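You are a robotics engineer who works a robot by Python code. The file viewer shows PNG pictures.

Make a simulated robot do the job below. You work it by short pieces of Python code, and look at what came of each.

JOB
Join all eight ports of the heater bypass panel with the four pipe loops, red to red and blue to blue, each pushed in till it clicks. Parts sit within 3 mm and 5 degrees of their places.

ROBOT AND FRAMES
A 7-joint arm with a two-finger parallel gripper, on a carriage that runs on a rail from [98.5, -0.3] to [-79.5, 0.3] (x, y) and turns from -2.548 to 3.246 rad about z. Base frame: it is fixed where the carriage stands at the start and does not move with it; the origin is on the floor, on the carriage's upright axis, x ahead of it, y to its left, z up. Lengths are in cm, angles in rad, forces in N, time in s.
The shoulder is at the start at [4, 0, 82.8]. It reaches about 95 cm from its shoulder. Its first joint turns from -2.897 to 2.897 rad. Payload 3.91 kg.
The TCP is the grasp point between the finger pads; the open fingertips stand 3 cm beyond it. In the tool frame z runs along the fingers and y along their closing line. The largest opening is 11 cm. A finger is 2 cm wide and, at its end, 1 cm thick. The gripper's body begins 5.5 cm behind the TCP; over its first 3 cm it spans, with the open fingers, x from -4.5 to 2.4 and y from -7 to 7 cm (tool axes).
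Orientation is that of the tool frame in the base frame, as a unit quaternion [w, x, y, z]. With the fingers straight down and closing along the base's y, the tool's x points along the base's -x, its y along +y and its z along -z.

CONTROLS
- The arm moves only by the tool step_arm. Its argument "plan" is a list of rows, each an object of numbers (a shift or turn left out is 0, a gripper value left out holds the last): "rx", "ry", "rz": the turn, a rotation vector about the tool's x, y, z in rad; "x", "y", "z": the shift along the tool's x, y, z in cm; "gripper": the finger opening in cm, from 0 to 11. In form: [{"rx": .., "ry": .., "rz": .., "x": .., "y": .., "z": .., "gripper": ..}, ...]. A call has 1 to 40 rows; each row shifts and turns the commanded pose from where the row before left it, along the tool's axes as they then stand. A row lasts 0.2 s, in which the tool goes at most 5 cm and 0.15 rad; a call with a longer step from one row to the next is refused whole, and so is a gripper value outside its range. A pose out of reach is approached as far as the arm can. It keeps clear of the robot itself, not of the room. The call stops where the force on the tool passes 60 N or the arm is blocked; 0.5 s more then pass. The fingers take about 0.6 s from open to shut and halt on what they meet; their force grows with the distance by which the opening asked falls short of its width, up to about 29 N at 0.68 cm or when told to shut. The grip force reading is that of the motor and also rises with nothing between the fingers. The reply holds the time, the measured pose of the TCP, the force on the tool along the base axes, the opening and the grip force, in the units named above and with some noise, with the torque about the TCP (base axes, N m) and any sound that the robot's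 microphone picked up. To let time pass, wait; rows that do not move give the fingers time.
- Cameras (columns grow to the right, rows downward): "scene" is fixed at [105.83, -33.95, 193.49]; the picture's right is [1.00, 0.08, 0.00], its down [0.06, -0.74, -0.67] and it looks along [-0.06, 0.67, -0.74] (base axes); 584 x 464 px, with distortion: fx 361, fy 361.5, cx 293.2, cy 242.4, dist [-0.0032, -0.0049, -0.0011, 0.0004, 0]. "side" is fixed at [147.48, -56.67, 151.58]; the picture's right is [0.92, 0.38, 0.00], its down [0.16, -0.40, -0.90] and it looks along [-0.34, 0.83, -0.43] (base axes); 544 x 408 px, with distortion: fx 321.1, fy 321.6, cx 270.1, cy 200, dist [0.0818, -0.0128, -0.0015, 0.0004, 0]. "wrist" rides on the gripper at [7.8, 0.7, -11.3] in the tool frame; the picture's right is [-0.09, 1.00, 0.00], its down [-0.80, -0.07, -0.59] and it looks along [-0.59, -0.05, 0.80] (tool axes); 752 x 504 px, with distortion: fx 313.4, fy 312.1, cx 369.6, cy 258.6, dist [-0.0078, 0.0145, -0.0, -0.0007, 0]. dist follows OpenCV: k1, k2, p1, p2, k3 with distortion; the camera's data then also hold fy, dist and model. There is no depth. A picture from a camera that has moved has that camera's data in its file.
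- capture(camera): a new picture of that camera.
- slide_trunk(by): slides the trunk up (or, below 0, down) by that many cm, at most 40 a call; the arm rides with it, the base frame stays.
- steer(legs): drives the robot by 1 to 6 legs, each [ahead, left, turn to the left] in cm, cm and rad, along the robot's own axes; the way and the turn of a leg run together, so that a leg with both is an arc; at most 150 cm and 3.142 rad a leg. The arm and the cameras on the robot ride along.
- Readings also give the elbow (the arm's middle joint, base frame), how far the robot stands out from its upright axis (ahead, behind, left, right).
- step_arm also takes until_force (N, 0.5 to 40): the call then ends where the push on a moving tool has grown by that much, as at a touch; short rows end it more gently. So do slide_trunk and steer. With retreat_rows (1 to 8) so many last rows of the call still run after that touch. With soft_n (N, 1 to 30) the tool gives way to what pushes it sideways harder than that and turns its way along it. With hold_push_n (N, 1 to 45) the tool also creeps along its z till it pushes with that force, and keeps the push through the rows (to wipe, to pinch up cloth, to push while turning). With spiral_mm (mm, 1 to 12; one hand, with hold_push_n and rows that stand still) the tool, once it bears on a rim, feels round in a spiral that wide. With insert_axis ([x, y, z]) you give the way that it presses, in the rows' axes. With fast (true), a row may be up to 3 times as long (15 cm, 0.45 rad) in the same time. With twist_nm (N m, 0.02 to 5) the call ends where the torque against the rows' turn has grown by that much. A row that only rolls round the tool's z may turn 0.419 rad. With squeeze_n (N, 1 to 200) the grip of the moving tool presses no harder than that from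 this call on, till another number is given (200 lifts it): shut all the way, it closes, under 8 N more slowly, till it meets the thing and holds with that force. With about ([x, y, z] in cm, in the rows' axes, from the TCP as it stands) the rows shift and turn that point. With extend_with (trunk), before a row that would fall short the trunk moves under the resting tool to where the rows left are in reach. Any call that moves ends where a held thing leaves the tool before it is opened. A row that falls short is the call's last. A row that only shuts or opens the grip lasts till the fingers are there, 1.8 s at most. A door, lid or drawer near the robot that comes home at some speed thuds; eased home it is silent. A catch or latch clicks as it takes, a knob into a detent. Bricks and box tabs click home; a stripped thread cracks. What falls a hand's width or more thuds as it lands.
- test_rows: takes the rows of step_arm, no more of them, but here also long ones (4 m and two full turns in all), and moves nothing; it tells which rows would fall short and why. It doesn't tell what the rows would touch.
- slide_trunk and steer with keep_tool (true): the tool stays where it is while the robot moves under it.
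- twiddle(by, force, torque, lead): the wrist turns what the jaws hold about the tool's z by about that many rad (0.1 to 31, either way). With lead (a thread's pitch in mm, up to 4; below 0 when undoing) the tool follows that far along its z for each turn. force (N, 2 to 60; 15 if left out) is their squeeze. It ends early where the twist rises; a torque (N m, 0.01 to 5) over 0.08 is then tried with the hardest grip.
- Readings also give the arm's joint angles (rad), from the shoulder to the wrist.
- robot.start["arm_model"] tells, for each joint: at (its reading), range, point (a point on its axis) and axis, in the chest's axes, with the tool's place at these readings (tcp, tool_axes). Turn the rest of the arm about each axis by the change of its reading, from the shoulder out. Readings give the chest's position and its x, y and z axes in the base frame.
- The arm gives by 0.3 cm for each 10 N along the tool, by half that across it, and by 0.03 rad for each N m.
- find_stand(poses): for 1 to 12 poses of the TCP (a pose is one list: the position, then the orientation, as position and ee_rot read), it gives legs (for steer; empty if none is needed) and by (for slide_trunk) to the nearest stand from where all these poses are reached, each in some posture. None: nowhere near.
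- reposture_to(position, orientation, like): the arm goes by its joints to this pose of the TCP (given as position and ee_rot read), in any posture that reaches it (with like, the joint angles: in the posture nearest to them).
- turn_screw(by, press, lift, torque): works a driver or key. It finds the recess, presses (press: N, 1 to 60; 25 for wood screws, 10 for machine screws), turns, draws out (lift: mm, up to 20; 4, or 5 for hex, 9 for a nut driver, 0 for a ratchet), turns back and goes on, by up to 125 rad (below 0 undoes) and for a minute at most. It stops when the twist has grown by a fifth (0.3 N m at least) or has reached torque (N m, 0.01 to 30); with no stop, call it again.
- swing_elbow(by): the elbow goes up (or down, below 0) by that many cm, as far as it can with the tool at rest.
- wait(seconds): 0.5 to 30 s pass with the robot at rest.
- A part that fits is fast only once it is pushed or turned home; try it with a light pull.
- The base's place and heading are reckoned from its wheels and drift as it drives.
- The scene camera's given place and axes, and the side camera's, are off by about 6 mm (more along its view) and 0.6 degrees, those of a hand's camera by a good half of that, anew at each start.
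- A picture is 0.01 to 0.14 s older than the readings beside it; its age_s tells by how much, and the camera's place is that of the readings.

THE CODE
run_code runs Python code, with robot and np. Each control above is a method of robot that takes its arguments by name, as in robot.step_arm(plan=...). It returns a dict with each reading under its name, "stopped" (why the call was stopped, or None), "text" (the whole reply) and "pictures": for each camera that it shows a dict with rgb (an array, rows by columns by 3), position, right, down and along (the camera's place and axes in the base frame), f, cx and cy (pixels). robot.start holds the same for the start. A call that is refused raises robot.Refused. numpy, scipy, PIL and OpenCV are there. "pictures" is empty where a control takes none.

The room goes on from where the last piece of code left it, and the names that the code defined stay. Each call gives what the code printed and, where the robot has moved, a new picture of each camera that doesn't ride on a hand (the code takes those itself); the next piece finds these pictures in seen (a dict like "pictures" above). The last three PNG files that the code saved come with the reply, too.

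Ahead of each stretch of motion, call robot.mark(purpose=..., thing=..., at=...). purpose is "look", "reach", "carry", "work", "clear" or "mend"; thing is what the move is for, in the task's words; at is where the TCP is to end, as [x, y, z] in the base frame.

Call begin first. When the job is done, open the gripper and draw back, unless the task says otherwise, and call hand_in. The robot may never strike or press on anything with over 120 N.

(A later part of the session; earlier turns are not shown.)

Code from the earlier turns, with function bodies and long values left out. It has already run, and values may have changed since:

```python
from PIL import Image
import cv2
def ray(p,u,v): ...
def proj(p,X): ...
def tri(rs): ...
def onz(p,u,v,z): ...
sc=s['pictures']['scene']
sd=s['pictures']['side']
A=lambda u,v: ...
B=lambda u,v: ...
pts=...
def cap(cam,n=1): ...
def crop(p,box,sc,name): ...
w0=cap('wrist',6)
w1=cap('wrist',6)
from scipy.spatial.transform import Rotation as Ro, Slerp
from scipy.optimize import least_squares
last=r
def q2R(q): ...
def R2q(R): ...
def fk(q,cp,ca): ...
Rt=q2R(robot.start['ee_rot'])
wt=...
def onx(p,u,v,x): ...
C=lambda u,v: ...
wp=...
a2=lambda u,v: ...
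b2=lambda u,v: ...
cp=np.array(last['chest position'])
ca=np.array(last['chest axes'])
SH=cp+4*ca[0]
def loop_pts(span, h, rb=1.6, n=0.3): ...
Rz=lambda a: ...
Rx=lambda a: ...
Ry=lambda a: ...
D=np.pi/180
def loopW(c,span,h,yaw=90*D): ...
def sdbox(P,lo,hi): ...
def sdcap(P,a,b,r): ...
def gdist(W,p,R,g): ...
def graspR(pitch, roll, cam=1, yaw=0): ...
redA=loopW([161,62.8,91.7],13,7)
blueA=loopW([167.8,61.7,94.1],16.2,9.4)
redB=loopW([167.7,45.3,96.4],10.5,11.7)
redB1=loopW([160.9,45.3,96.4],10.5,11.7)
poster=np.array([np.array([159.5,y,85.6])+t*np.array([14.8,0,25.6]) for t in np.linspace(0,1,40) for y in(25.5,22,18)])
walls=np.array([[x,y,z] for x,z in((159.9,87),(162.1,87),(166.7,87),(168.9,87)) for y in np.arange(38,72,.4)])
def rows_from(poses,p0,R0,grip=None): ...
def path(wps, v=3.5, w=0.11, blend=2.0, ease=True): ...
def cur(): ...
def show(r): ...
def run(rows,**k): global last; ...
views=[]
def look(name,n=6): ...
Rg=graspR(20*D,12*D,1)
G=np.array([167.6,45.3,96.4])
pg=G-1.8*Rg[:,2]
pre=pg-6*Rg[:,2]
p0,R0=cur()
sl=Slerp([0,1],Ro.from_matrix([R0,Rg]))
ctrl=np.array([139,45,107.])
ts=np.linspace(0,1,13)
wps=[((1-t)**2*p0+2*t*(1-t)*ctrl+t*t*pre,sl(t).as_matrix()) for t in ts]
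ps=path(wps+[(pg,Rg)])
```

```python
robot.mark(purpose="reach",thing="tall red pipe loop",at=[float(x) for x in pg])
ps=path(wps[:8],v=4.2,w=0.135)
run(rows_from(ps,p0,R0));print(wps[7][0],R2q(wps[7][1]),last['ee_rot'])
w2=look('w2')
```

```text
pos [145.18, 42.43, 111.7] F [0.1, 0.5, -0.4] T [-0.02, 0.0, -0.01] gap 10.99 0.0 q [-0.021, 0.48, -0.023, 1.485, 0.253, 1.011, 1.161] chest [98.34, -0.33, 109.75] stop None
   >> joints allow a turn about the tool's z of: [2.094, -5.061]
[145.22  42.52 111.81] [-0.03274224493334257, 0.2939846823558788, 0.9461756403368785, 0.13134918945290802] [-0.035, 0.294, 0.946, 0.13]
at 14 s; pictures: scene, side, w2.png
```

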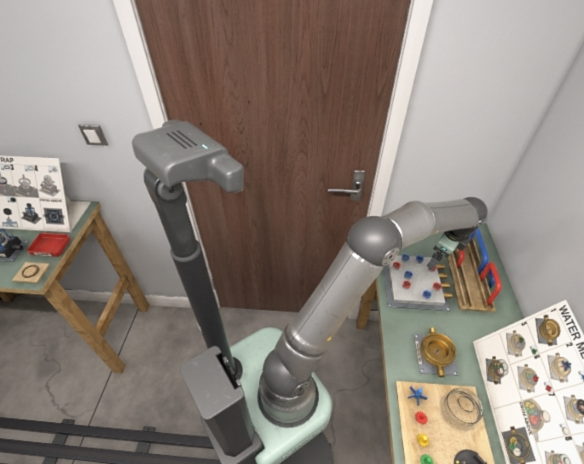

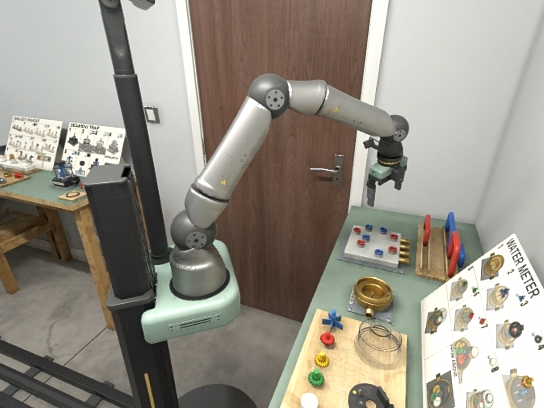

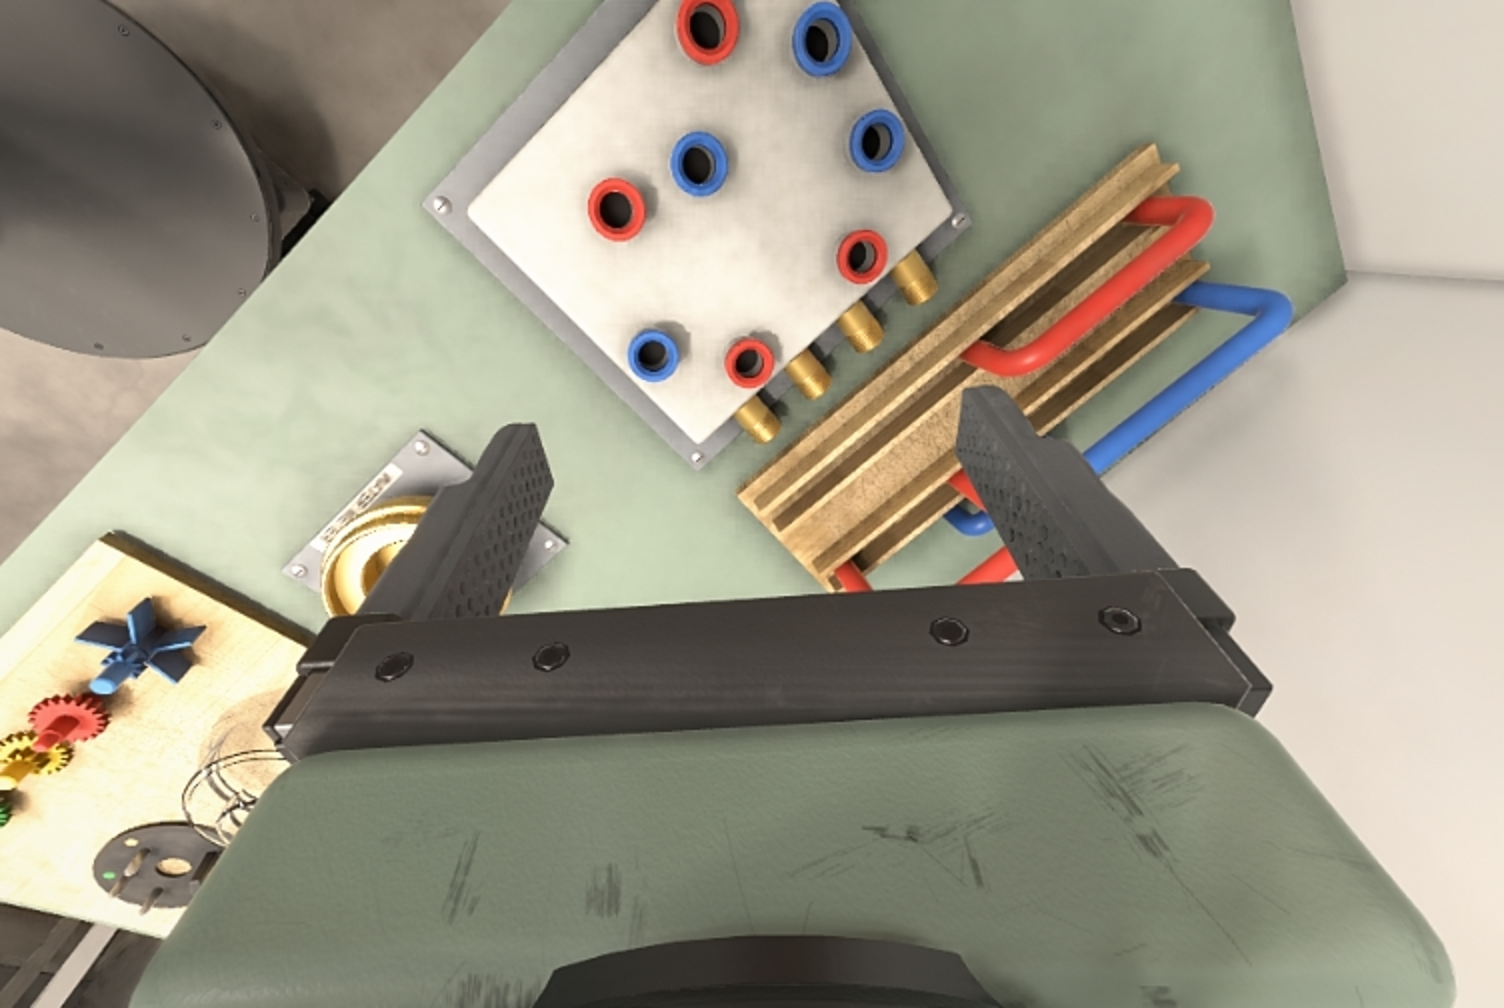

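```python
p0,R0=cur()
ps=path([(p0,R0)]+wps[8:],v=4.0,w=0.135)
run(rows_from(ps,p0,R0,grip=4.5));print(pre,R2q(Rg),last['ee_rot'])
w3=look('w3')
```

```text
pos [166.06, 42.54, 103.66] F [0.2, -0.4, -0.3] T [0.02, 0.0, 0.0] gap 4.55 0.1 q [0.077, 0.969, -0.215, 0.876, 0.459, 0.991, 1.843] chest [98.33, -0.31, 109.75] stop None
   >> joints allow a turn about the tool's z of: [1.222, -5.236]
[166.08  42.63 103.57] [-0.04932527561613235, 0.6797146636928665, 0.7053843046066397, 0.19490504344652934] [-0.047, 0.679, 0.706, 0.196]
at 16 s; pictures: scene, side, w3.png
```

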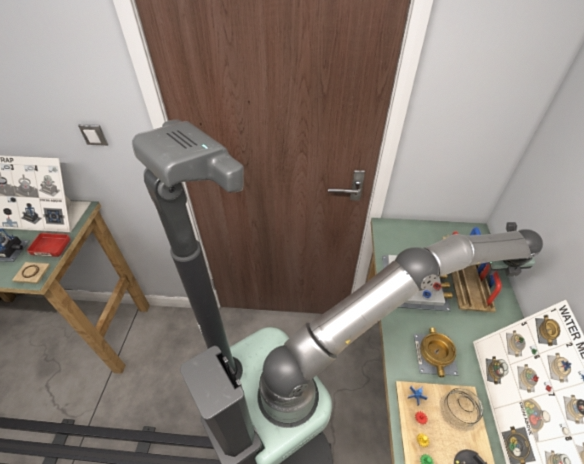

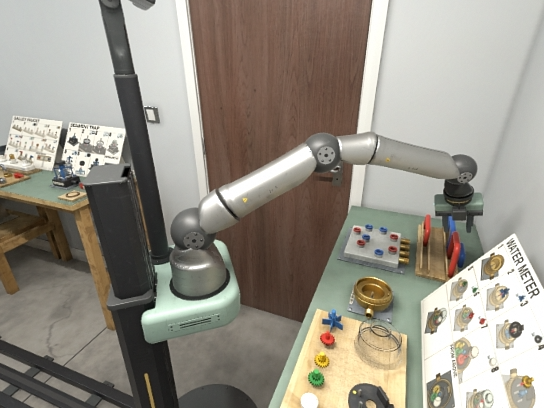

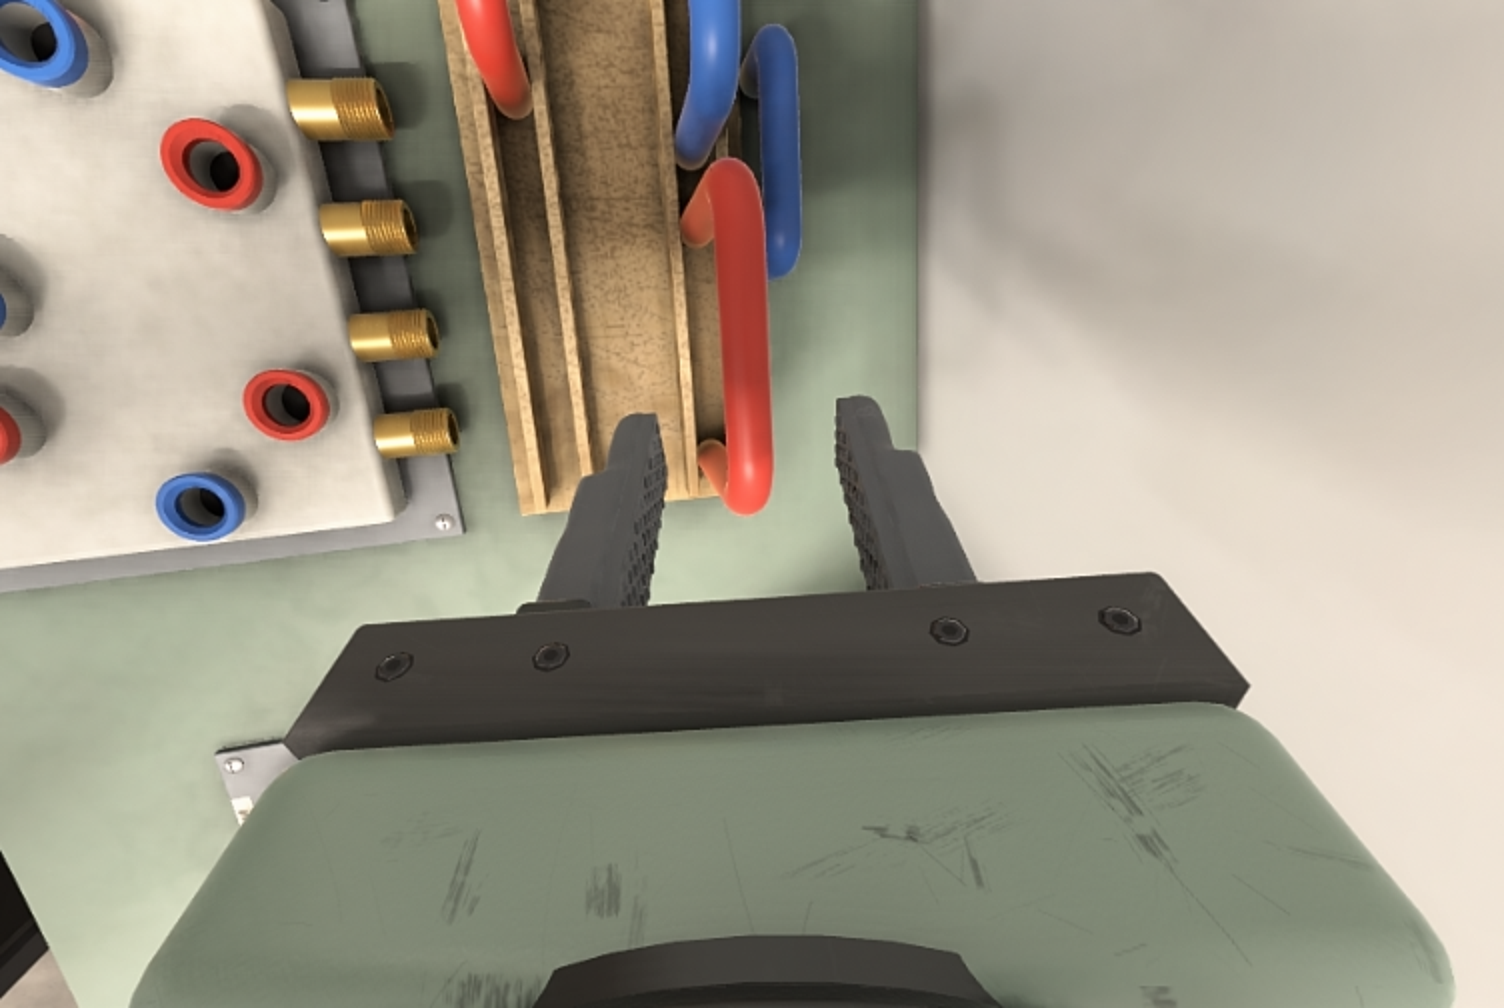

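```python
from scipy.ndimage import map_coordinates, gaussian_filter, gaussian_filter1d
def camR(w): 
    U,_,V=np.linalg.svd(np.array([w['right'],w['down'],w['along']]).T);return U@V
Ms=[];ms=[]
for w in views:
    Rt=q2R(w['rd']['ee_rot']);pt=np.array(w['rd']['position']);Ms.append(Rt.T@camR(w));ms.append(Rt.T@(w['position']-pt))
print(np.array(ms));M0=Ro.from_matrix(Ms).mean().as_matrix();m0=np.mean(ms,0)
print([Ro.from_matrix(M@M0.T).as_rotvec()/D for M in Ms])
m0=np.array([7.82,0.67,-11.3])
def toolpose(w):
    R=camR(w)@M0.T;return w['position']-R@m0,R
he=np.zeros(7)
def corr(w,h=None,dv=None):
    h=he if h is None else h
    dv=w.get('dv',np.zeros(6)) if dv is None else dv
    p,R=toolpose(w);p=p+dv[:3];R=Ro.from_rotvec(dv[3:]*D).as_matrix()@R
    Rc=R@Ro.from_rotvec(h[3:6]*D).as_matrix()@M0
    o=dict(w);o.update(position=p+R@(m0+h[:3]),right=Rc[:,0],down=Rc[:,1],along=Rc[:,2],f=w['f']*(1+h[6]/100),fy=w['fy']*(1+h[6]/100),tp=p,tR=R);return o
def chroma(rgb,col):
    I=rgb.astype(float)
    return (I[...,0]-2*I[...,1]+I[...,2]) if col=='R' else (I[...,2]-I[...,0])
def samp(I,uv): return map_coordinates(I,[uv[...,1],uv[...,0]],order=1,mode='nearest')
def rays(p,uv):
    K=np.array([[p['f'],0,p['cx']],[0,p['fy'],p['cy']],[0,0,1]])
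    xy=cv2.undistortPoints(np.asarray(uv,float).reshape(-1,1,2),K,np.array(p['dist'],float))[:,0]
    d=xy[:,:1]*p['right']+xy[:,1:]*p['down']+p['along'];return d/np.linalg.norm(d,axis=1)[:,None]
def rect(p,x0,x1,y0,y1,z,res):
    xs=np.arange(x0,x1,res);ys=np.arange(y1,y0,-res);X,Y=np.meshgrid(xs,ys)
    uv=proj(p,np.stack([X.ravel(),Y.ravel(),np.full(X.size,z)],1)).reshape(X.shape+(2,)).astype(np.float32)
    return cv2.remap(p['rgb'],uv[...,0],uv[...,1],cv2.INTER_CUBIC),xs,ys
def port_obs(p,c,col):
    c=np.array(c,float);I=chroma(p['rgb'],col);H,W=I.shape
    ang=np.arange(72)*5*D;rs=np.arange(0.85,1.95,0.01);U=np.stack([np.cos(ang),np.sin(ang),0*ang],1)
    for it in range(6):
        X=c+U[:,None]*rs[None,:,None];uv=proj(p,X.reshape(-1,3)).reshape(72,-1,2)
        pr=samp(I,uv);g=-gaussian_filter1d(pr,5,axis=1,order=1,mode='nearest');k=g.argmax(1);rr=rs[k]
        e=uv[np.arange(72),k];ok=(e[:,0]>2)&(e[:,0]<W-3)&(e[:,1]>2)&(e[:,1]<H-3)&(pr.max(1)>45)
        ok2=ok[:36]&ok[36:]
        if it>1: ok2&=abs(rr[:36]+rr[36:]-2.68)<0.3
        if ok2.sum()<14:return None
        f=least_squares(lambda d:U[:36][ok2,:2]@d-(rr[:36]-rr[36:])[ok2]/2,[0,0],loss='soft_l1',f_scale=0.02);c[:2]+=f.x
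    return proj(p,c)[0],c,ok2.sum(),np.std(f.fun),(rr[:36]+rr[36:])[ok2].min()
ports={'R1':[137.41,53.48],'B1':[141.17,57.35],'B2':[146.43,57.17],'R2':[150.39,53.32],'B3':[141.19,49.41],'R3':[139.99,44.93],'R4':[150.48,44.87],'B4':[146.39,41.17]}
ports={k:np.array(v+[88.6]) for k,v in ports.items()}
def get_obs(w,skip=(),verbose=True):
    w['obs']={}
    for k in ports:
        if k in skip: continue
        o=port_obs(corr(w),ports[k],k[0])
        if o is not None and o[3]<0.04:
            w['obs'][k]=o[0]
            if verbose:print(w['name'],k,o[0],o[1],o[1]-ports[k],o[2],round(o[3],3),round(o[4],2))
for w in views:get_obs(w)
```

```text
[[  7.91   0.53 -11.35]
 [  7.95   0.58 -11.29]
 [  7.86   0.69 -11.4 ]]
[array([ 0.  ,  0.09, -0.03]), array([-0.1 , -0.16,  0.04]), array([ 0.1 ,  0.07, -0.01])]
w1 R1 [399.36 199.95] [137.52  53.39  88.6 ] [ 0.11 -0.09  0.  ] 33 0.031 2.73
w1 B1 [403.42 221.08] [141.35  57.41  88.6 ] [0.18 0.06 0.  ] 18 0.018 2.82
w1 B2 [389.55 236.16] [146.54  57.13  88.6 ] [ 0.11 -0.04  0.  ] 20 0.019 2.78
w1 R2 [367.36 240.54] [150.55  53.34  88.6 ] [0.16 0.02 0.  ] 21 0.032 2.85
w1 B3 [375.01 203.93] [141.33  49.39  88.6 ] [ 0.14 -0.02  0.  ] 30 0.019 2.74
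w1 R3 [361.06 189.54] [140.11  44.9   88.6 ] [ 0.12 -0.03  0.  ] 29 0.018 2.78
w1 R4 [336.84 224.32] [150.67  44.84  88.6 ] [ 0.19 -0.03  0.  ] 20 0.036 2.76
w1 B4 [331.84 203.19] [146.51  41.18  88.6 ] [0.12 0.01 0.  ] 26 0.028 2.84
w2 B1 [410.85  19.69] [141.36  57.56  88.6 ] [0.19 0.21 0.  ] 27 0.007 2.81
w2 B2 [438.26  70.38] [146.56  57.33  88.6 ] [0.13 0.16 0.  ] 36 0.01 2.77
w2 R2 [430.88 128.22] [150.56  53.5   88.6 ] [0.17 0.18 0.  ] 36 0.008 2.76
w2 B3 [349.24  81.99] [141.33  49.53  88.6 ] [0.14 0.12 0.  ] 36 0.006 2.78
w2 R3 [307.94 104.76] [140.11  45.02  88.6 ] [0.12 0.09 0.  ] 36 0.005 2.79
w2 R4 [374.45 181.66] [150.65  44.98  88.6 ] [0.17 0.11 0.  ] 36 0.007 2.77
w2 B4 [326.16 177.92] [146.53  41.26  88.6 ] [0.14 0.09 0.  ] 36 0.007 2.79
w3 R2 [104.21  82.07] [150.28  53.42  88.6 ] [-0.11  0.1   0.  ] 28 0.02 2.8
w3 R4 [142.11 202.46] [150.41  44.81  88.6 ] [-0.07 -0.06  0.  ] 26 0.008 2.8
w3 B4 [ 98.63 253.74] [146.22  41.07  88.6 ] [-0.17 -0.1   0.  ] 24 0.019 2.78
at 16 s; pictures: none, as the robot has not moved
```

```python
avg=np.mean([w['rgb'].astype(float) for w in (w0,w1,w2,w3)],0)
tiles=[]
for (u,v) in ((197,333),(275,328),(474,315),(560,310)):
    t=avg[v-15:v+15,u-15:u+15];t=np.clip(t*2.2,0,255).astype(np.uint8);tiles.append(cv2.resize(t,None,fx=10,fy=10,interpolation=cv2.INTER_CUBIC))
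Image.fromarray(np.hstack(tiles)).save('a.png')
scr=[]
for (u,v) in ((197,333),(275,328),(474,315),(560,310)):
    t=cv2.resize(avg[v-15:v+15,u-15:u+15].mean(2),None,fx=10,fy=10,interpolation=cv2.INTER_CUBIC)
    m=(t<np.median(t)*0.75).astype(np.uint8);ys,xs=np.nonzero(m);k=np.hypot(xs-150,(ys-150)*1.3)<130
    hull=cv2.convexHull(np.stack([xs[k],ys[k]],1));M=cv2.moments(hull)
    scr.append((u-15+(M['m10']/M['m00']+.5)/10-.5,v-15+(M['m01']/M['m00']+.5)/10-.5))
print(scr)
def tcam(h=None):
    h=he if h is None else h
    Rc=Ro.from_rotvec(h[3:6]*D).as_matrix()@M0
    return dict(position=m0+h[:3],right=Rc[:,0],down=Rc[:,1],along=Rc[:,2],f=w0['f']*(1+h[6]/100),fy=w0['fy']*(1+h[6]/100),cx=w0['cx'],cy=w0['cy'],dist=w0['dist'])
np.set_printoptions(precision=3)
print(np.array([onx(tcam(),*u,2.4) for u in scr]))
crop(w3,(280,180,480,310),6,'b.png')
```

```text
[(196.65567973873377, 332.8650306882754), (275.03886135902036, 327.9856011764805), (474.1495357836614, 315.38597026568164), (559.4016478760468, 309.9572544055167)]
[[ 2.4   -3.917 -6.392]
 [ 2.4   -2.03  -6.391]
 [ 2.4    2.551 -6.381]
 [ 2.4    4.427 -6.376]]
at 16 s; pictures: a.png, b.png
```

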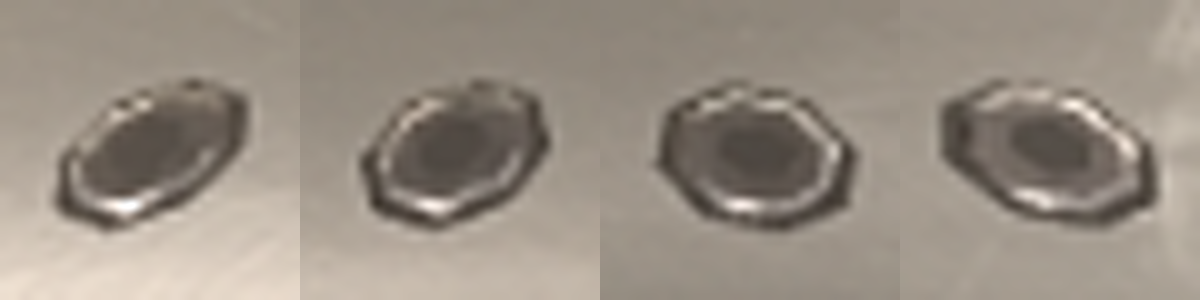

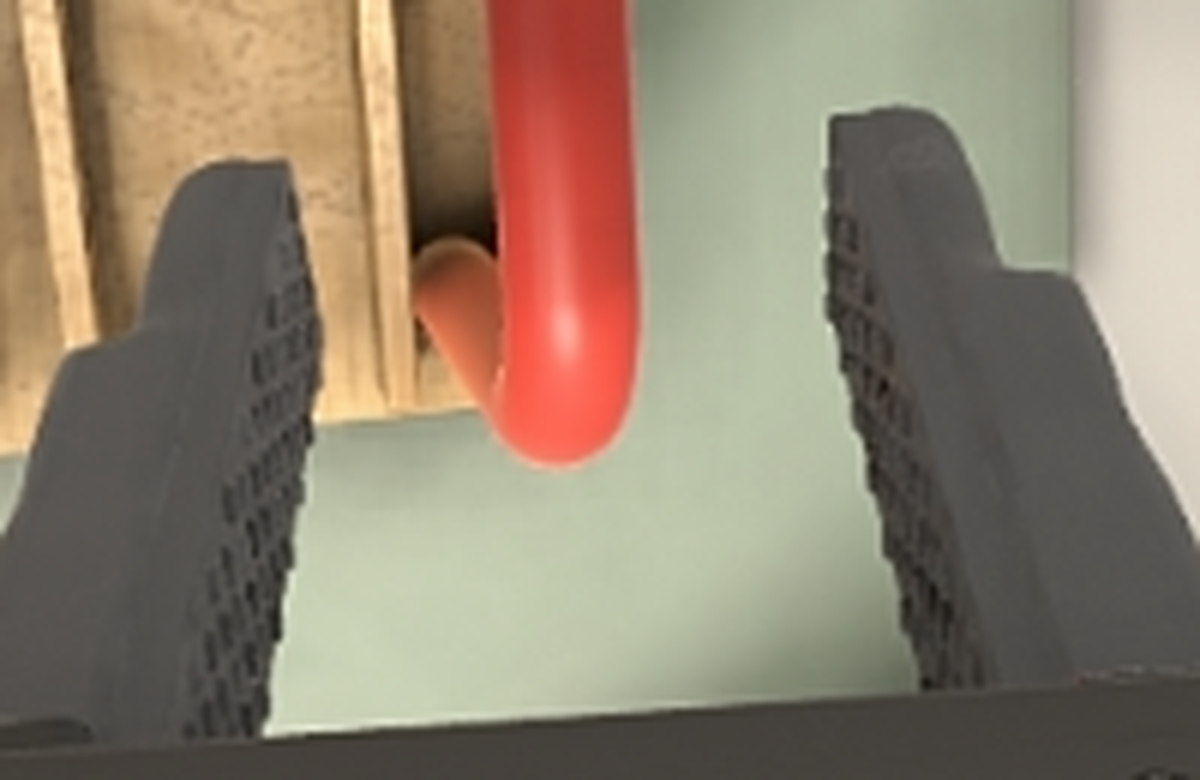

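```python
PK=list(ports)
def BA(verbose=True):
    global he
    vs=[w for w in views if len(w.get('obs',{}))>=2]
    def unpack(x):
        return x[:7],{k:np.array([x[8+2*i],x[9+2*i],x[7]]) for i,k in enumerate(PK)},x[24:].reshape(-1,6)
    def res(x):
        h,P,dv=unpack(x);r=[h[:3]/0.3,h[3:6]/0.35,h[6:]/0.3,(dv[:,:3]/0.05).ravel(),(dv[:,3:]/0.1).ravel()]
        S=np.array([onx(tcam(h),*u,2.4) for u in scr])
        r.append(np.array([S[0,1]+S[3,1],S[1,1]+S[2,1],S[0,2]-S[3,2],S[1,2]-S[2,2]])/0.012)
        for w,d in zip(vs,dv):
            ks=list(w['obs']);r.append(((proj(corr(w,h,d),np.array([P[k] for k in ks]))-np.array([w['obs'][k] for k in ks]))/0.2).ravel())
        return np.concatenate(r)
    x0=np.concatenate([he,[ports['R1'][2]],np.concatenate([ports[k][:2] for k in PK]),np.zeros(6*len(vs))])
    f=least_squares(lambda d:res(x0+d),np.zeros(len(x0)),loss='soft_l1',f_scale=2,diff_step=None)
    he,P,dv=unpack(x0+f.x);ports.update(P)
    sig=np.sqrt(np.diag(np.linalg.inv(f.jac.T@f.jac)))
    for w,d in zip(vs,dv):w['dv']=d
    if verbose:
        print('he',he,'\nsig',sig[:10],'cost',f.cost,len(f.fun)-len(x0))
        for w in vs:
            ks=list(w['obs']);print(w['name'],w['dv'],len(ks),np.abs(proj(corr(w),np.array([P[k] for k in ks]))-np.array([w['obs'][k] for k in ks])).max().round(2))
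        for a,b in(('B3','B1'),('R2','R1'),('B4','B2'),('R4','R3')):
            d=P[b]-P[a];print(a,b,(P[a]+P[b])/2,'span',np.linalg.norm(d).round(3),'yaw',(np.arctan2(d[1],d[0])/D).round(2))
BA()
for w in views:get_obs(w,verbose=False)
BA()
ims=[]
for w in (w1,w2,w3):
    ims.append(rect(corr(w),156,175,35,75,86.8,0.04)[0])
Image.fromarray(np.hstack(ims)).save('a.png')
```

```text
he [ 0.037 -0.289  0.003 -0.22  -0.07  -0.112  0.015] 
sig [0.206 0.016 0.296 0.097 0.165 0.105 0.265 0.335 0.125 0.155] cost 2.33704176863668 23
w1 [ 0.003  0.001 -0.005 -0.004  0.003  0.015] 8 0.14
w2 [-0.006 -0.009  0.025 -0.003  0.003  0.003] 7 0.17
w3 [ 0.003  0.008 -0.02  -0.006 -0.029 -0.029] 3 0.07
B3 B1 [141.236  53.323  88.945] span 7.951 yaw 89.89
R2 R1 [143.897  53.31   88.945] span 12.944 yaw 179.91
B4 B2 [146.389  49.125  88.945] span 15.918 yaw 89.93
R4 R3 [145.252  44.86   88.945] span 10.453 yaw 179.8
he [ 0.044 -0.289  0.005 -0.223 -0.075 -0.116  0.004] 
sig [0.206 0.016 0.296 0.097 0.165 0.105 0.265 0.335 0.125 0.156] cost 2.706977253778848 23
w1 [ 0.003  0.001 -0.004 -0.008  0.003  0.016] 8 0.12
w2 [-0.005 -0.009  0.023 -0.006 -0.     0.002] 7 0.22
w3 [ 0.002  0.008 -0.019 -0.005 -0.032 -0.03 ] 3 0.12
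B3 B1 [141.235  53.331  88.928] span 7.954 yaw 89.89
R2 R1 [143.894  53.312  88.928] span 12.951 yaw 179.94
B4 B2 [146.389  49.132  88.928] span 15.926 yaw 89.91
R4 R3 [145.259  44.864  88.928] span 10.466 yaw 179.81
at 16 s; pictures: a.png
```

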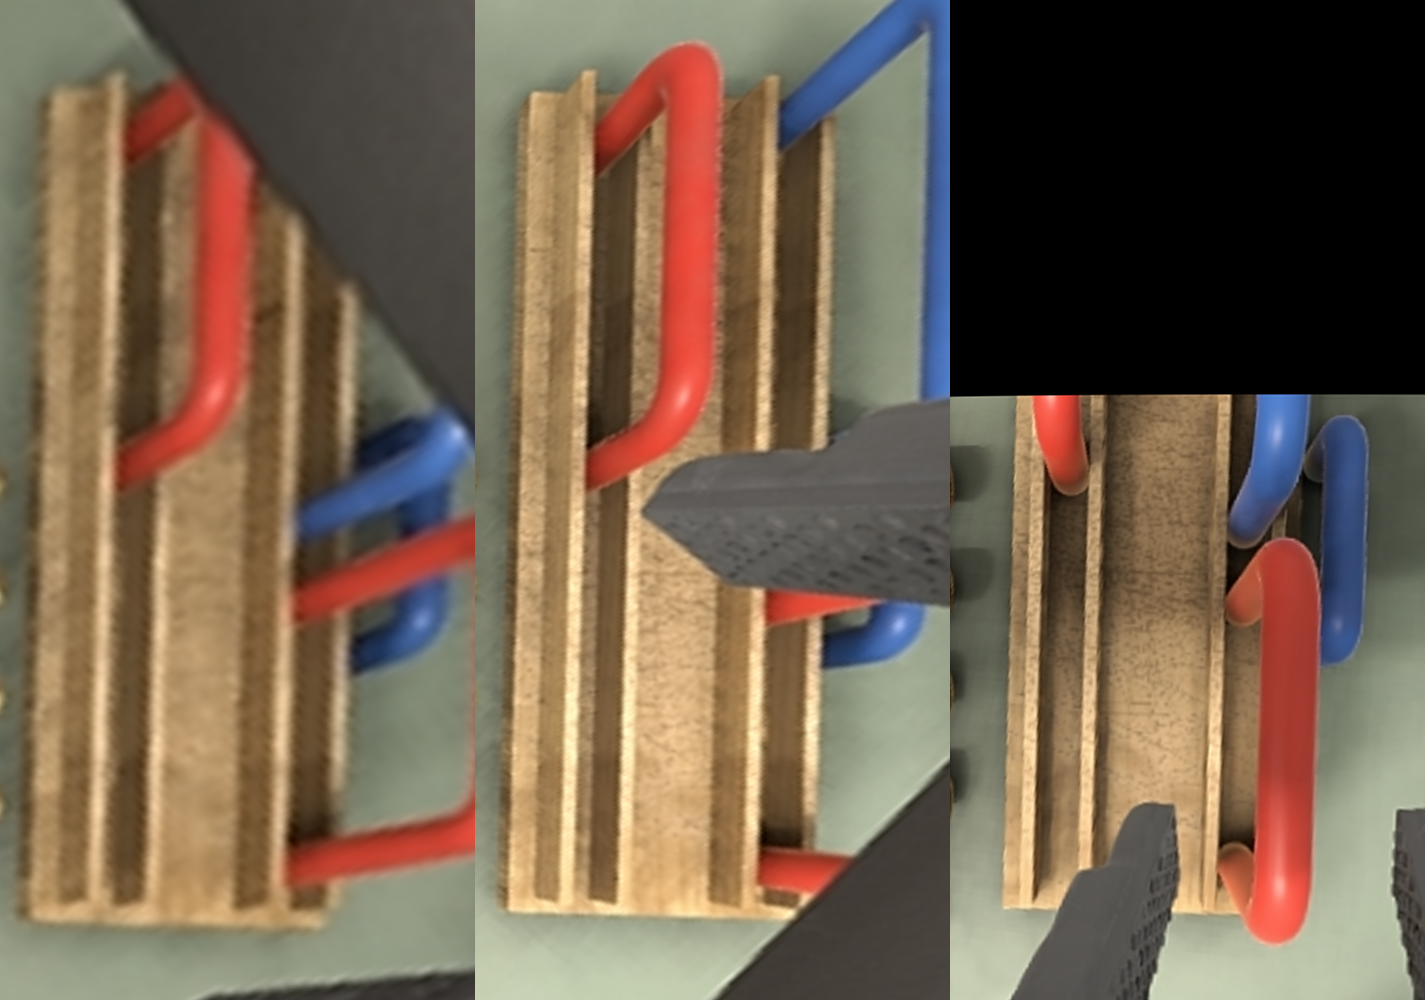

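```python
# loop state: c (bar middle), R (x along bar, z up), span,h,rb,r
def cl(L,nl=24,nb=10,ns=40):
    s=L['span']/2;h=L['h'];rb=L['rb']
    z=-h+(h-rb)*(np.arange(nl)+.5)/nl;a=(np.arange(nb)+.5)/nb*np.pi/2;x=(-s+rb)*(1-(np.arange(ns//2)+.5)/(ns//2))
    P=np.vstack([np.c_[-s+0*z,0*z,z],np.c_[-s+rb-rb*np.cos(a),0*a,-rb+rb*np.sin(a)],np.c_[x,0*x,0*x]])
    T=np.vstack([np.c_[0*z,0*z,1+0*z],np.c_[np.sin(a),0*a,np.cos(a)],np.c_[1+0*x,0*x,0*x]])
    P=np.vstack([P,(P*[-1,1,1])[::-1]]);T=np.vstack([T,(T*[1,1,-1])[::-1]])
    return P@L['R'].T+L['c'],T@L['R'].T
def tips(L): return np.array([[-L['span']/2,0,-L['h']],[L['span']/2,0,-L['h']]])@L['R'].T+L['c']
nrm=lambda a:a/np.linalg.norm(a,axis=-1,keepdims=True)
def sil(L,p):
    P,T=cl(L);V=P-p['position'];Vp=V-(V*T).sum(1)[:,None]*T;dd=np.linalg.norm(Vp,axis=1)[:,None];Vp=Vp/dd
    N=np.cross(T,Vp);sn=np.clip(L['r']/dd,0,1);cs=np.sqrt(1-sn**2)
    Ns=np.vstack([N*cs-Vp*sn,-N*cs-Vp*sn]);X=np.vstack([P,P])+L['r']*Ns
    for t in tips(L):
        z=L['R'][:,2];v=t-p['position'];sg=np.sign(-v@z);v=nrm(v-(v@z)*z);n=np.cross(z,v);a=np.linspace(-70,70,12)[:,None]*D
        e=-sg*v*np.cos(a)+n*np.sin(a);X=np.vstack([X,t+L['r']*e]);tn=np.cross(z,e);nn=nrm(np.cross(tn,t+L['r']*e-p['position']));nn*=np.sign((nn*e).sum(1))[:,None];Ns=np.vstack([Ns,nn])
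    return X,Ns
def colscore(rgb,col):
    I=rgb.astype(float)+8;S=I.sum(-1)
    return ((I[...,0]-2*I[...,1]+I[...,2])/S) if col=='R' else (I[...,2]-I[...,0])/S
def edges(L,p,rng=4):
    X,N=sil(L,p);uv=proj(p,X);n=nrm(proj(p,X+0.02*N)-uv)
    # true image normal
    tn=np.cross(N,nrm(X-p['position']));t2=nrm(proj(p,X+0.02*tn)-uv);n2=np.c_[t2[:,1],-t2[:,0]];n=n2*np.sign((n2*n).sum(1))[:,None]
    ss=np.arange(-rng-3,rng+3.01,0.1);U=uv[:,None]+n[:,None]*ss[None,:,None]
    I=np.stack([samp(p['rgb'][...,c].astype(float),U) for c in range(3)],-1)
    cs=colscore(I,L['col']);g=np.linalg.norm(gaussian_filter1d(I,5,axis=1,order=1,mode='nearest'),axis=2)
    ins=np.roll(cs,18,1);out=np.roll(cs,-22,1);good=(ins>0.16)&(out<0.11)&(ins-out>0.12);good[:,:30]=False;good[:,-30:]=False
    lm=(g>=np.roll(g,1,1))&(g>=np.roll(g,-1,1))
    sc_=g*good*lm;k=sc_.argmax(1);E=U[np.arange(len(k)),k];H,W=p['rgb'].shape[:2]
    ok=(sc_.max(1)>0)&(E[:,0]>3)&(E[:,0]<W-4)&(E[:,1]>3)&(E[:,1]<H-4)&((X-p['position'])@p['along']>1)
    return ok,E,n
def upd(L,x):
    o=dict(L);o['c']=L['c']+x[:3];o['R']=L['R']@Ro.from_rotvec(x[3:6]*D).as_matrix()
    for i,k in enumerate(('span','h','rb','r')):o[k]=L[k]+x[6+i]
    return o
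def fitloop(L,ps,sig=(1,1,1,5,5,5,.3,.5,.5,.1),rngs=(8,5,3,2,1.5),verbose=True):
    x=np.zeros(10);sig=np.array(sig,float)
    for rng in rngs:
        Es=[edges(upd(L,x),p,rng) for p in ps]
        def res(x):
            l=upd(L,x);r=[]
            for p,(ok,E,n) in zip(ps,Es):
                if ok.sum()==0:continue
                e=((proj(p,sil(l,p)[0][ok])-E[ok])*n[ok]).sum(1);c=max(0.3,rng/6)
                r.append(np.sign(e)*c*np.sqrt(np.log1p((e/c)**2))/0.6)
            return np.concatenate(r+[x/sig])
        f=least_squares(res,x,x_scale=sig);x=f.x
    l=upd(L,x)
    if verbose:
        desc(l);print('    n',[int(e[0].sum()) for e in Es],'rms',(np.std(f.fun[:-10])*.6).round(2),'sig',np.sqrt(np.diag(np.linalg.inv(f.jac.T@f.jac))).round(2))
    return l
def desc(l):
    print('c',l['c'],'yaw,pitch,lean',Ro.from_matrix(l['R']).as_euler('ZYX')/D,[round(float(l[k]),3) for k in('span','h','rb','r')],'tips',tips(l).ravel())
def draw(Ls,p,box,s_,name=None,extra=None):
    im=cv2.resize(p['rgb'][box[1]:box[3],box[0]:box[2]],None,fx=s_,fy=s_,interpolation=cv2.INTER_CUBIC)
    for L in Ls:
        ok,E,n=edges(L,p,1.5);uv=proj(p,sil(L,p)[0])
        for u,o in zip(uv,ok):
            if abs(u).max()<2000:cv2.circle(im,tuple(int(round(a)) for a in (u-box[:2]+.5)*s_-.5),1,(0,255,0) if o else (255,255,0),-1)
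    if extra is not None:
        for u in proj(p,extra):
            if abs(u).max()<2000:cv2.circle(im,tuple(int(round(a)) for a in (u-box[:2]+.5)*s_-.5),1,(0,255,255),-1)
    if name:Image.fromarray(im).save(name)
    return im
mk=lambda c,span,h,col:dict(c=np.array(c,float),R=Rz(88*D),span=span,h=h,rb=1.8,r=0.75,col=col)
LP={'redB':mk([167.6,45.2,96.5],10.5,11.2,'R'),'blueB':mk([171.3,53,89],8,4.2,'B'),'redA':mk([161.1,62.5,91.9],13,6.5,'R'),'blueA':mk([168,61.6,94.2],16,8.8,'B')}
cw=[corr(w) for w in views]
for k in LP:
    print(k);LP[k]=fitloop(LP[k],cw,rngs=(5,4,3,2,1.5))
draw(LP.values(),cw[1],(360,60,660,310),4,'a.png');draw(LP.values(),cw[2],(210,0,450,270),4,'b.png');draw(LP.values(),cw[0],(270,240,420,310),8,'c.png');
```

```text
redB
c [167.612  45.634  96.233] yaw,pitch,lean [88.224  0.84  -0.28 ] [10.451, 8.919, 1.782, 0.759] tips [167.489  40.279  87.392 167.813  50.724  87.239]
    n [240, 83, 113] rms 0.24 sig [0.01 0.03 0.02 0.23 0.24 0.13 0.03 0.08 0.08 0.01]
blueB
c [171.219  53.205  88.794] yaw,pitch,lean [ 88.687  -0.923 -12.522] [7.936, 3.456, 1.417, 0.794] tips [171.878  49.275  85.356 172.06   57.209  85.484]
    n [138, 75, 197] rms 0.29 sig [0.02 0.04 0.08 0.35 0.72 0.19 0.05 0.13 0.17 0.01]
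redA
c [161.015  62.817  91.94 ] yaw,pitch,lean [87.879  1.12   0.298] [13.012, 4.694, 2.017, 0.796] tips [160.747  56.226  87.374 161.228  69.227  87.119]
    n [209, 215, 47] rms 0.28 sig [0.05 0.07 0.07 0.39 0.56 0.34 0.09 0.07 0.08 0.01]
blueA
c [168.086  61.968  94.074] yaw,pitch,lean [88.764 -0.396 -0.825] [15.931, 8.799, 1.962, 0.77] tips [168.042  54.063  85.221 168.385  69.99   85.331]
    n [30, 133, 36] rms 0.25 sig [0.08 0.1  0.08 0.38 0.54 0.52 0.15 0.5  0.11 0.01]
at 16 s; pictures: a.png, b.png, c.png
```

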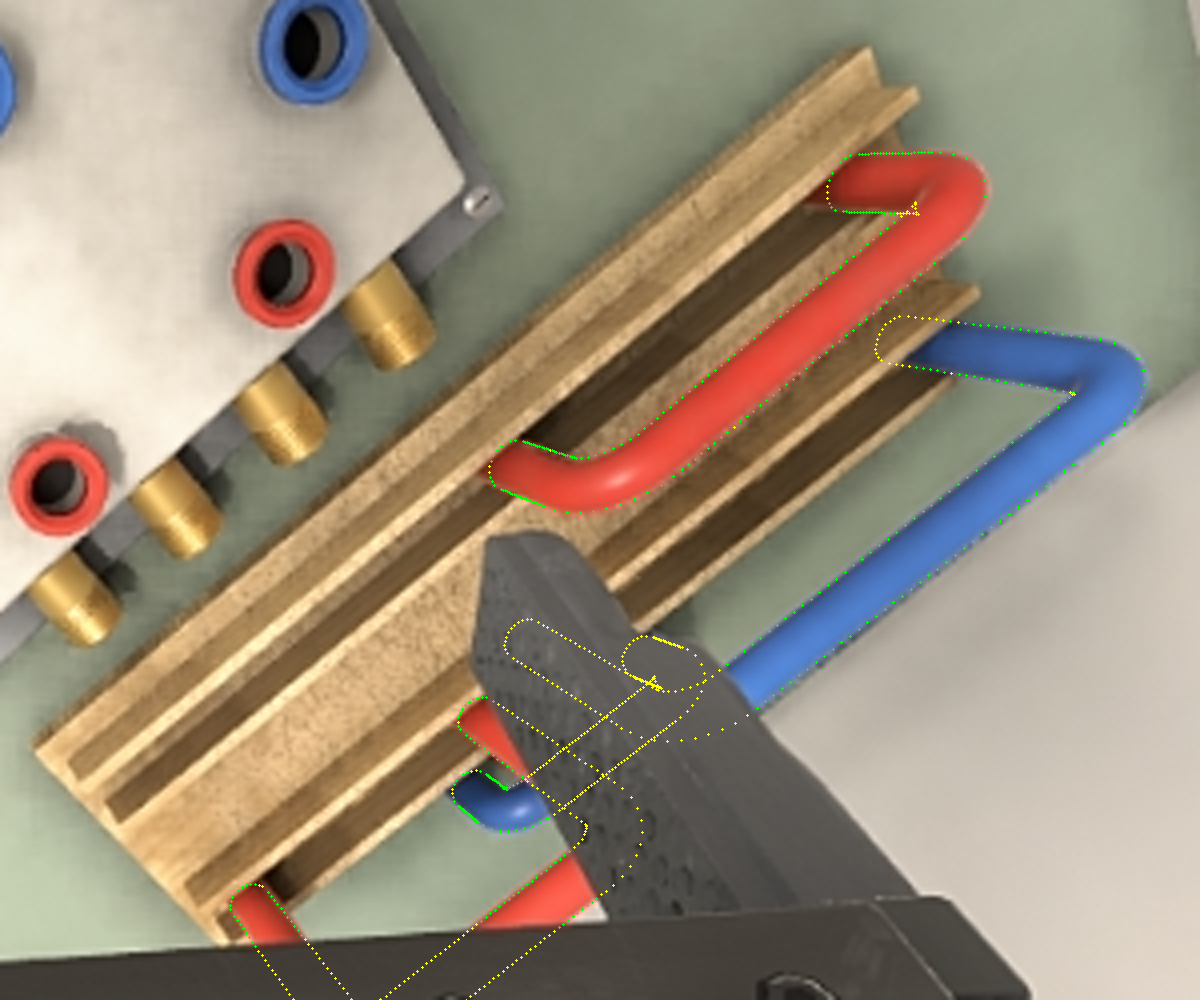

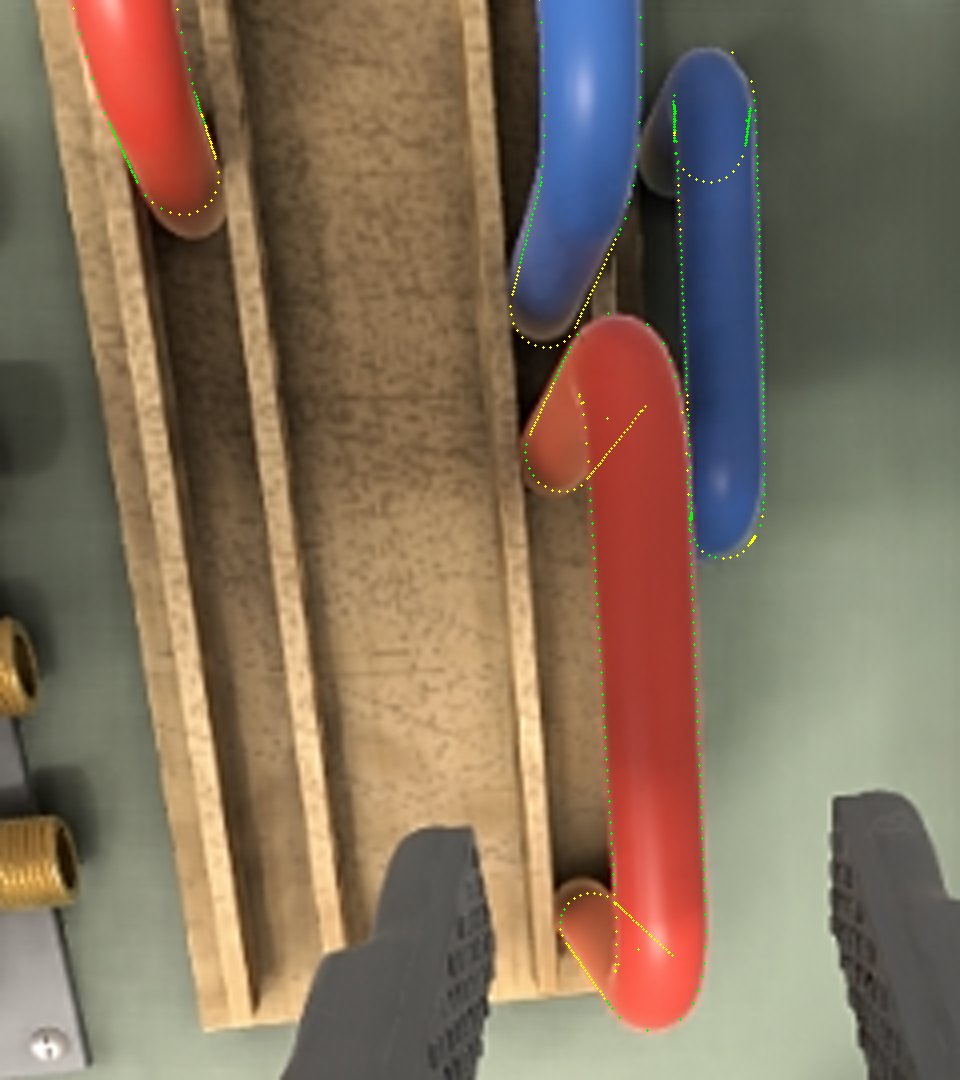

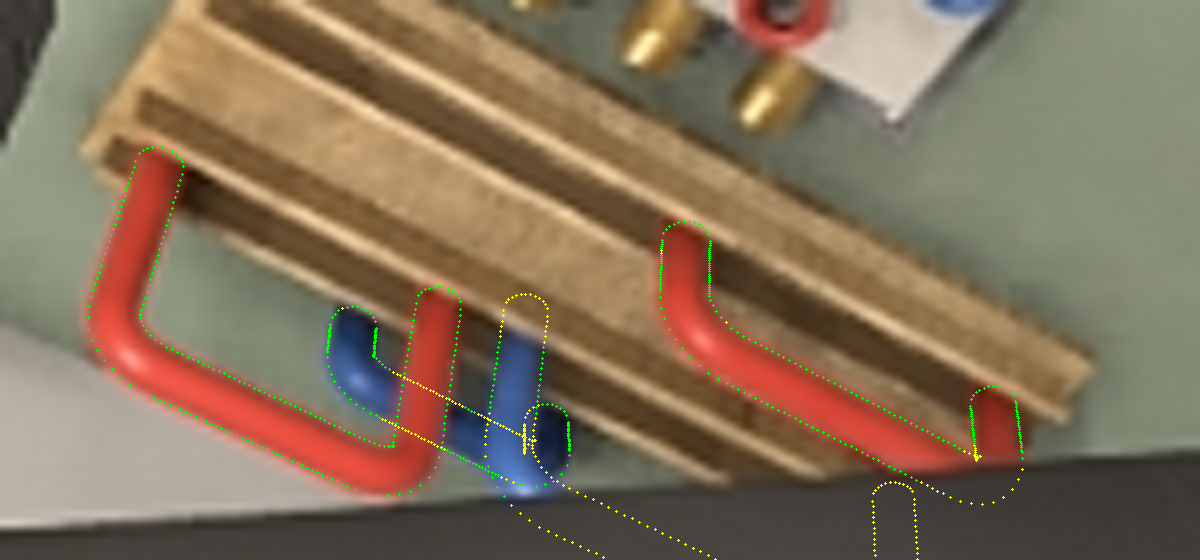

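```python
_edges=edges
def edges(L,p,rng=4):
    ok,E,n=_edges(L,p,rng);X,_=sil(L,p);P,_=cl(L);d=nrm(X-p['position']);V=P-p['position']
    dist=np.sqrt(np.maximum((V*V).sum(1)[None]-(d@V.T)**2,0));ok&=dist.min(1)>L['r']-0.03
    ok&=X[:,2]>L.get('zmin',-1e9)
    return ok,E,n
for k,h in(('redB',10.7),('blueB',4.25),('redA',6.4),('blueA',8.55)):
    l=dict(LP[k]);l.update(h=h,R=Rz(88.2*D),rb=1.9,r=0.77,zmin=87.6 if k!='blueB' else 85.8)
    print(k);LP[k]=fitloop(l,cw,sig=(.3,.3,.3,2,.3,2,.05,.01,.2,.03),rngs=(3,2,1.5))
draw(LP.values(),cw[2],(210,0,450,270),4,'b.png')
ax=np.array([np.cos(88.2*D),np.sin(88.2*D),0]);nx=np.array([ax[1],-ax[0],0])
def rect2(p,o,z,u0,u1,v0,v1,res):
    U,V=np.meshgrid(np.arange(u0,u1,res),np.arange(v1,v0,-res));X=np.array([o[0],o[1],z])+U[...,None]*nx+V[...,None]*ax
    uv=proj(p,X.reshape(-1,3)).reshape(U.shape+(2,)).astype(np.float32);return cv2.remap(p['rgb'],uv[...,0],uv[...,1],cv2.INTER_CUBIC)
Image.fromarray(np.vstack([rect2(p,LP['redB']['c'],87.62,-10,5,v0,v0+3,0.01) for p,v0 in((cw[2],6),(cw[2],-6),(cw[1],-3))])).save('a.png')
O=LP['redB']['c'].copy()
walls=np.array([[*(O+u*nx+v*ax)[:2],z] for u in(-8.4,-5.7,-1.38,0.95,1.38) for v in np.arange(-7,26,.2) for z in (87.62,87.2)])
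W=lambda l:cl(l,30,10,60)[0]
for dv in(-0.3,1,2.5):
    rb_=W(LP['redB'])-7.07*nx+dv*ax;print('dv',dv)
    for k,offs,obs,g in(('blueB',(-2,-1.5,-1),('redA','blueA'),2.4),('redA',(-1,0),('blueA',),3.2),('blueA',(-1,0),(),3.2)):
      for off in offs:
        res=[]
        for pi in range(0,65,5):
          for ro in range(0,60,5):
            R=graspR(pi*D,ro*D,1,-1.8*D);G=LP[k]['c']+off*ax;p=G-2.0*R[:,2]
            reach=np.linalg.norm(p-20.5*R[:,2]-SH)
            if reach>73.6: continue
            d=[gdist(X,p,R,g).min()-rr for X,rr in[(rb_,.75),(poster,0),(walls,-0.5)]+[(W(LP[o]),.75) for o in obs]]
            tilt=np.arccos(-R[2,2])/D
            res.append((min(min(d),0.6)-tilt*0.005,pi,ro,round(tilt),float(round(reach,1)),np.round(d,2)))
        res.sort(key=lambda t:-t[0]);print('  ',k,off,res[0][1:],res[1][1:])
```

```text
redB
c [167.614  45.595  96.22 ] yaw,pitch,lean [88.242  0.299 -0.659] [10.456, 10.7, 1.808, 0.759] tips [167.575  40.31   85.548 167.896  50.76   85.493]
    n [192, 50, 100] rms 0.22 sig [0.01 0.02 0.02 0.63 0.23 0.15 0.03 0.01 0.08 0.01]
blueB
c [171.226  53.12   88.846] yaw,pitch,lean [87.6    0.016 -0.587] [7.93, 4.25, 1.532, 0.763] tips [171.104  49.156  84.598 171.436  57.079  84.596]
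    n [90, 46, 111] rms 0.29 sig [0.02 0.03 0.08 1.35 0.29 0.26 0.04 0.01 0.12 0.01]
redA
c [160.993  62.735  91.961] yaw,pitch,lean [88.197  0.281  0.569] [12.962, 6.4, 1.976, 0.793] tips [160.725  56.228  85.594 161.133  69.184  85.53 ]
    n [143, 155, 30] rms 0.26 sig [0.03 0.03 0.04 0.46 0.24 0.17 0.04 0.01 0.08 0.01]
blueA
c [168.108  62.021  94.054] yaw,pitch,lean [88.635 -0.126 -0.837] [15.938, 8.55, 1.976, 0.771] tips [168.044  54.07   85.487 168.424  70.004  85.522]
    n [26, 124, 38] rms 0.24 sig [0.04 0.05 0.04 0.32 0.2  0.18 0.04 0.01 0.09 0.01]
dv -0.3
   blueB -2 (30, 20, 36, 73.3, array([ 1.34, 11.06,  0.44,  7.28,  1.05])) (20, 25, 32, 73.4, array([ 0.4 , 15.13,  0.48,  5.73,  1.24]))
   blueB -1.5 (30, 20, 36, 73.6, array([ 1.34, 11.45,  0.44,  6.87,  0.7 ])) (35, 20, 40, 73.0, array([1.34, 9.71, 0.44, 7.38, 0.65]))
   blueB -1 (25, 25, 35, 73.2, array([ 0.41, 14.18,  0.48,  5.47,  0.5 ])) (30, 25, 38, 72.6, array([ 0.41, 12.44,  0.48,  6.  ,  0.49]))
   redA -1 (20, 25, 32, 72.5, array([ 4.37, 28.53,  2.6 ,  3.85])) (25, 20, 32, 72.5, array([ 3.63, 26.39,  2.78,  3.73]))
   redA 0 (20, 25, 32, 73.2, array([ 5.25, 29.05,  2.6 ,  3.85])) (25, 20, 32, 73.2, array([ 4.53, 26.95,  2.78,  3.73]))
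   blueA -1 (30, 35, 45, 73.0, array([ 2.59, 23.03,  4.2 ])) (35, 30, 45, 73.4, array([ 2.5 , 20.88,  4.32]))
   blueA 0 (25, 40, 46, 73.6, array([ 3.62, 25.63,  4.12])) (35, 35, 48, 73.0, array([ 2.51, 22.01,  4.17]))
dv 1
   blueB -2 (30, 20, 36, 73.3, array([ 1.34, 11.06,  0.44,  7.28,  1.05])) (35, 20, 40, 72.8, array([1.34, 9.31, 0.44, 7.79, 1.01]))
   blueB -1.5 (30, 20, 36, 73.6, array([ 1.34, 11.45,  0.44,  6.87,  0.7 ])) (35, 20, 40, 73.0, array([1.34, 9.71, 0.44, 7.38, 0.65]))
   blueB -1 (25, 25, 35, 73.2, array([ 0.4 , 14.18,  0.48,  5.47,  0.5 ])) (30, 25, 38, 72.6, array([ 0.4 , 12.44,  0.48,  6.  ,  0.49]))
   redA -1 (20, 25, 32, 72.5, array([ 3.29, 28.53,  2.6 ,  3.85])) (25, 20, 32, 72.5, array([ 2.49, 26.39,  2.78,  3.73]))
   redA 0 (20, 25, 32, 73.2, array([ 4.11, 29.05,  2.6 ,  3.85])) (25, 20, 32, 73.2, array([ 3.36, 26.95,  2.78,  3.73]))
   blueA -1 (30, 35, 45, 73.0, array([ 1.87, 23.03,  4.2 ])) (35, 30, 45, 73.4, array([ 1.87, 20.88,  4.32]))
   blueA 0 (25, 40, 46, 73.6, array([ 2.6 , 25.63,  4.12])) (35, 35, 48, 73.0, array([ 1.84, 22.01,  4.17]))
dv 2.5
   blueB -2 (30, 20, 36, 73.3, array([ 1.34, 11.06,  0.44,  7.28,  1.05])) (35, 20, 40, 72.8, array([1.34, 9.31, 0.44, 7.79, 1.01]))
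   blueB -1.5 (30, 20, 36, 73.6, array([ 1.34, 11.45,  0.44,  6.87,  0.7 ])) (35, 20, 40, 73.0, array([1.34, 9.71, 0.44, 7.38, 0.65]))
   blueB -1 (25, 25, 35, 73.2, array([ 0.4 , 14.18,  0.48,  5.47,  0.5 ])) (30, 25, 38, 72.6, array([ 0.4 , 12.44,  0.48,  6.  ,  0.49]))
   redA -1 (20, 25, 32, 72.5, array([ 2.18, 28.53,  2.6 ,  3.85])) (25, 20, 32, 72.5, array([ 1.32, 26.39,  2.78,  3.73]))
   redA 0 (20, 25, 32, 73.2, array([ 2.89, 29.05,  2.6 ,  3.85])) (25, 20, 32, 73.2, array([ 2.08, 26.95,  2.78,  3.73]))
   blueA -1 (30, 35, 45, 73.0, array([ 1.11, 23.03,  4.2 ])) (35, 30, 45, 73.4, array([ 0.65, 20.88,  4.32]))
   blueA 0 (25, 40, 46, 73.6, array([ 1.59, 25.63,  4.12])) (35, 35, 48, 73.0, array([ 1.19, 22.01,  4.17]))
at 16 s; pictures: b.png, a.png
```

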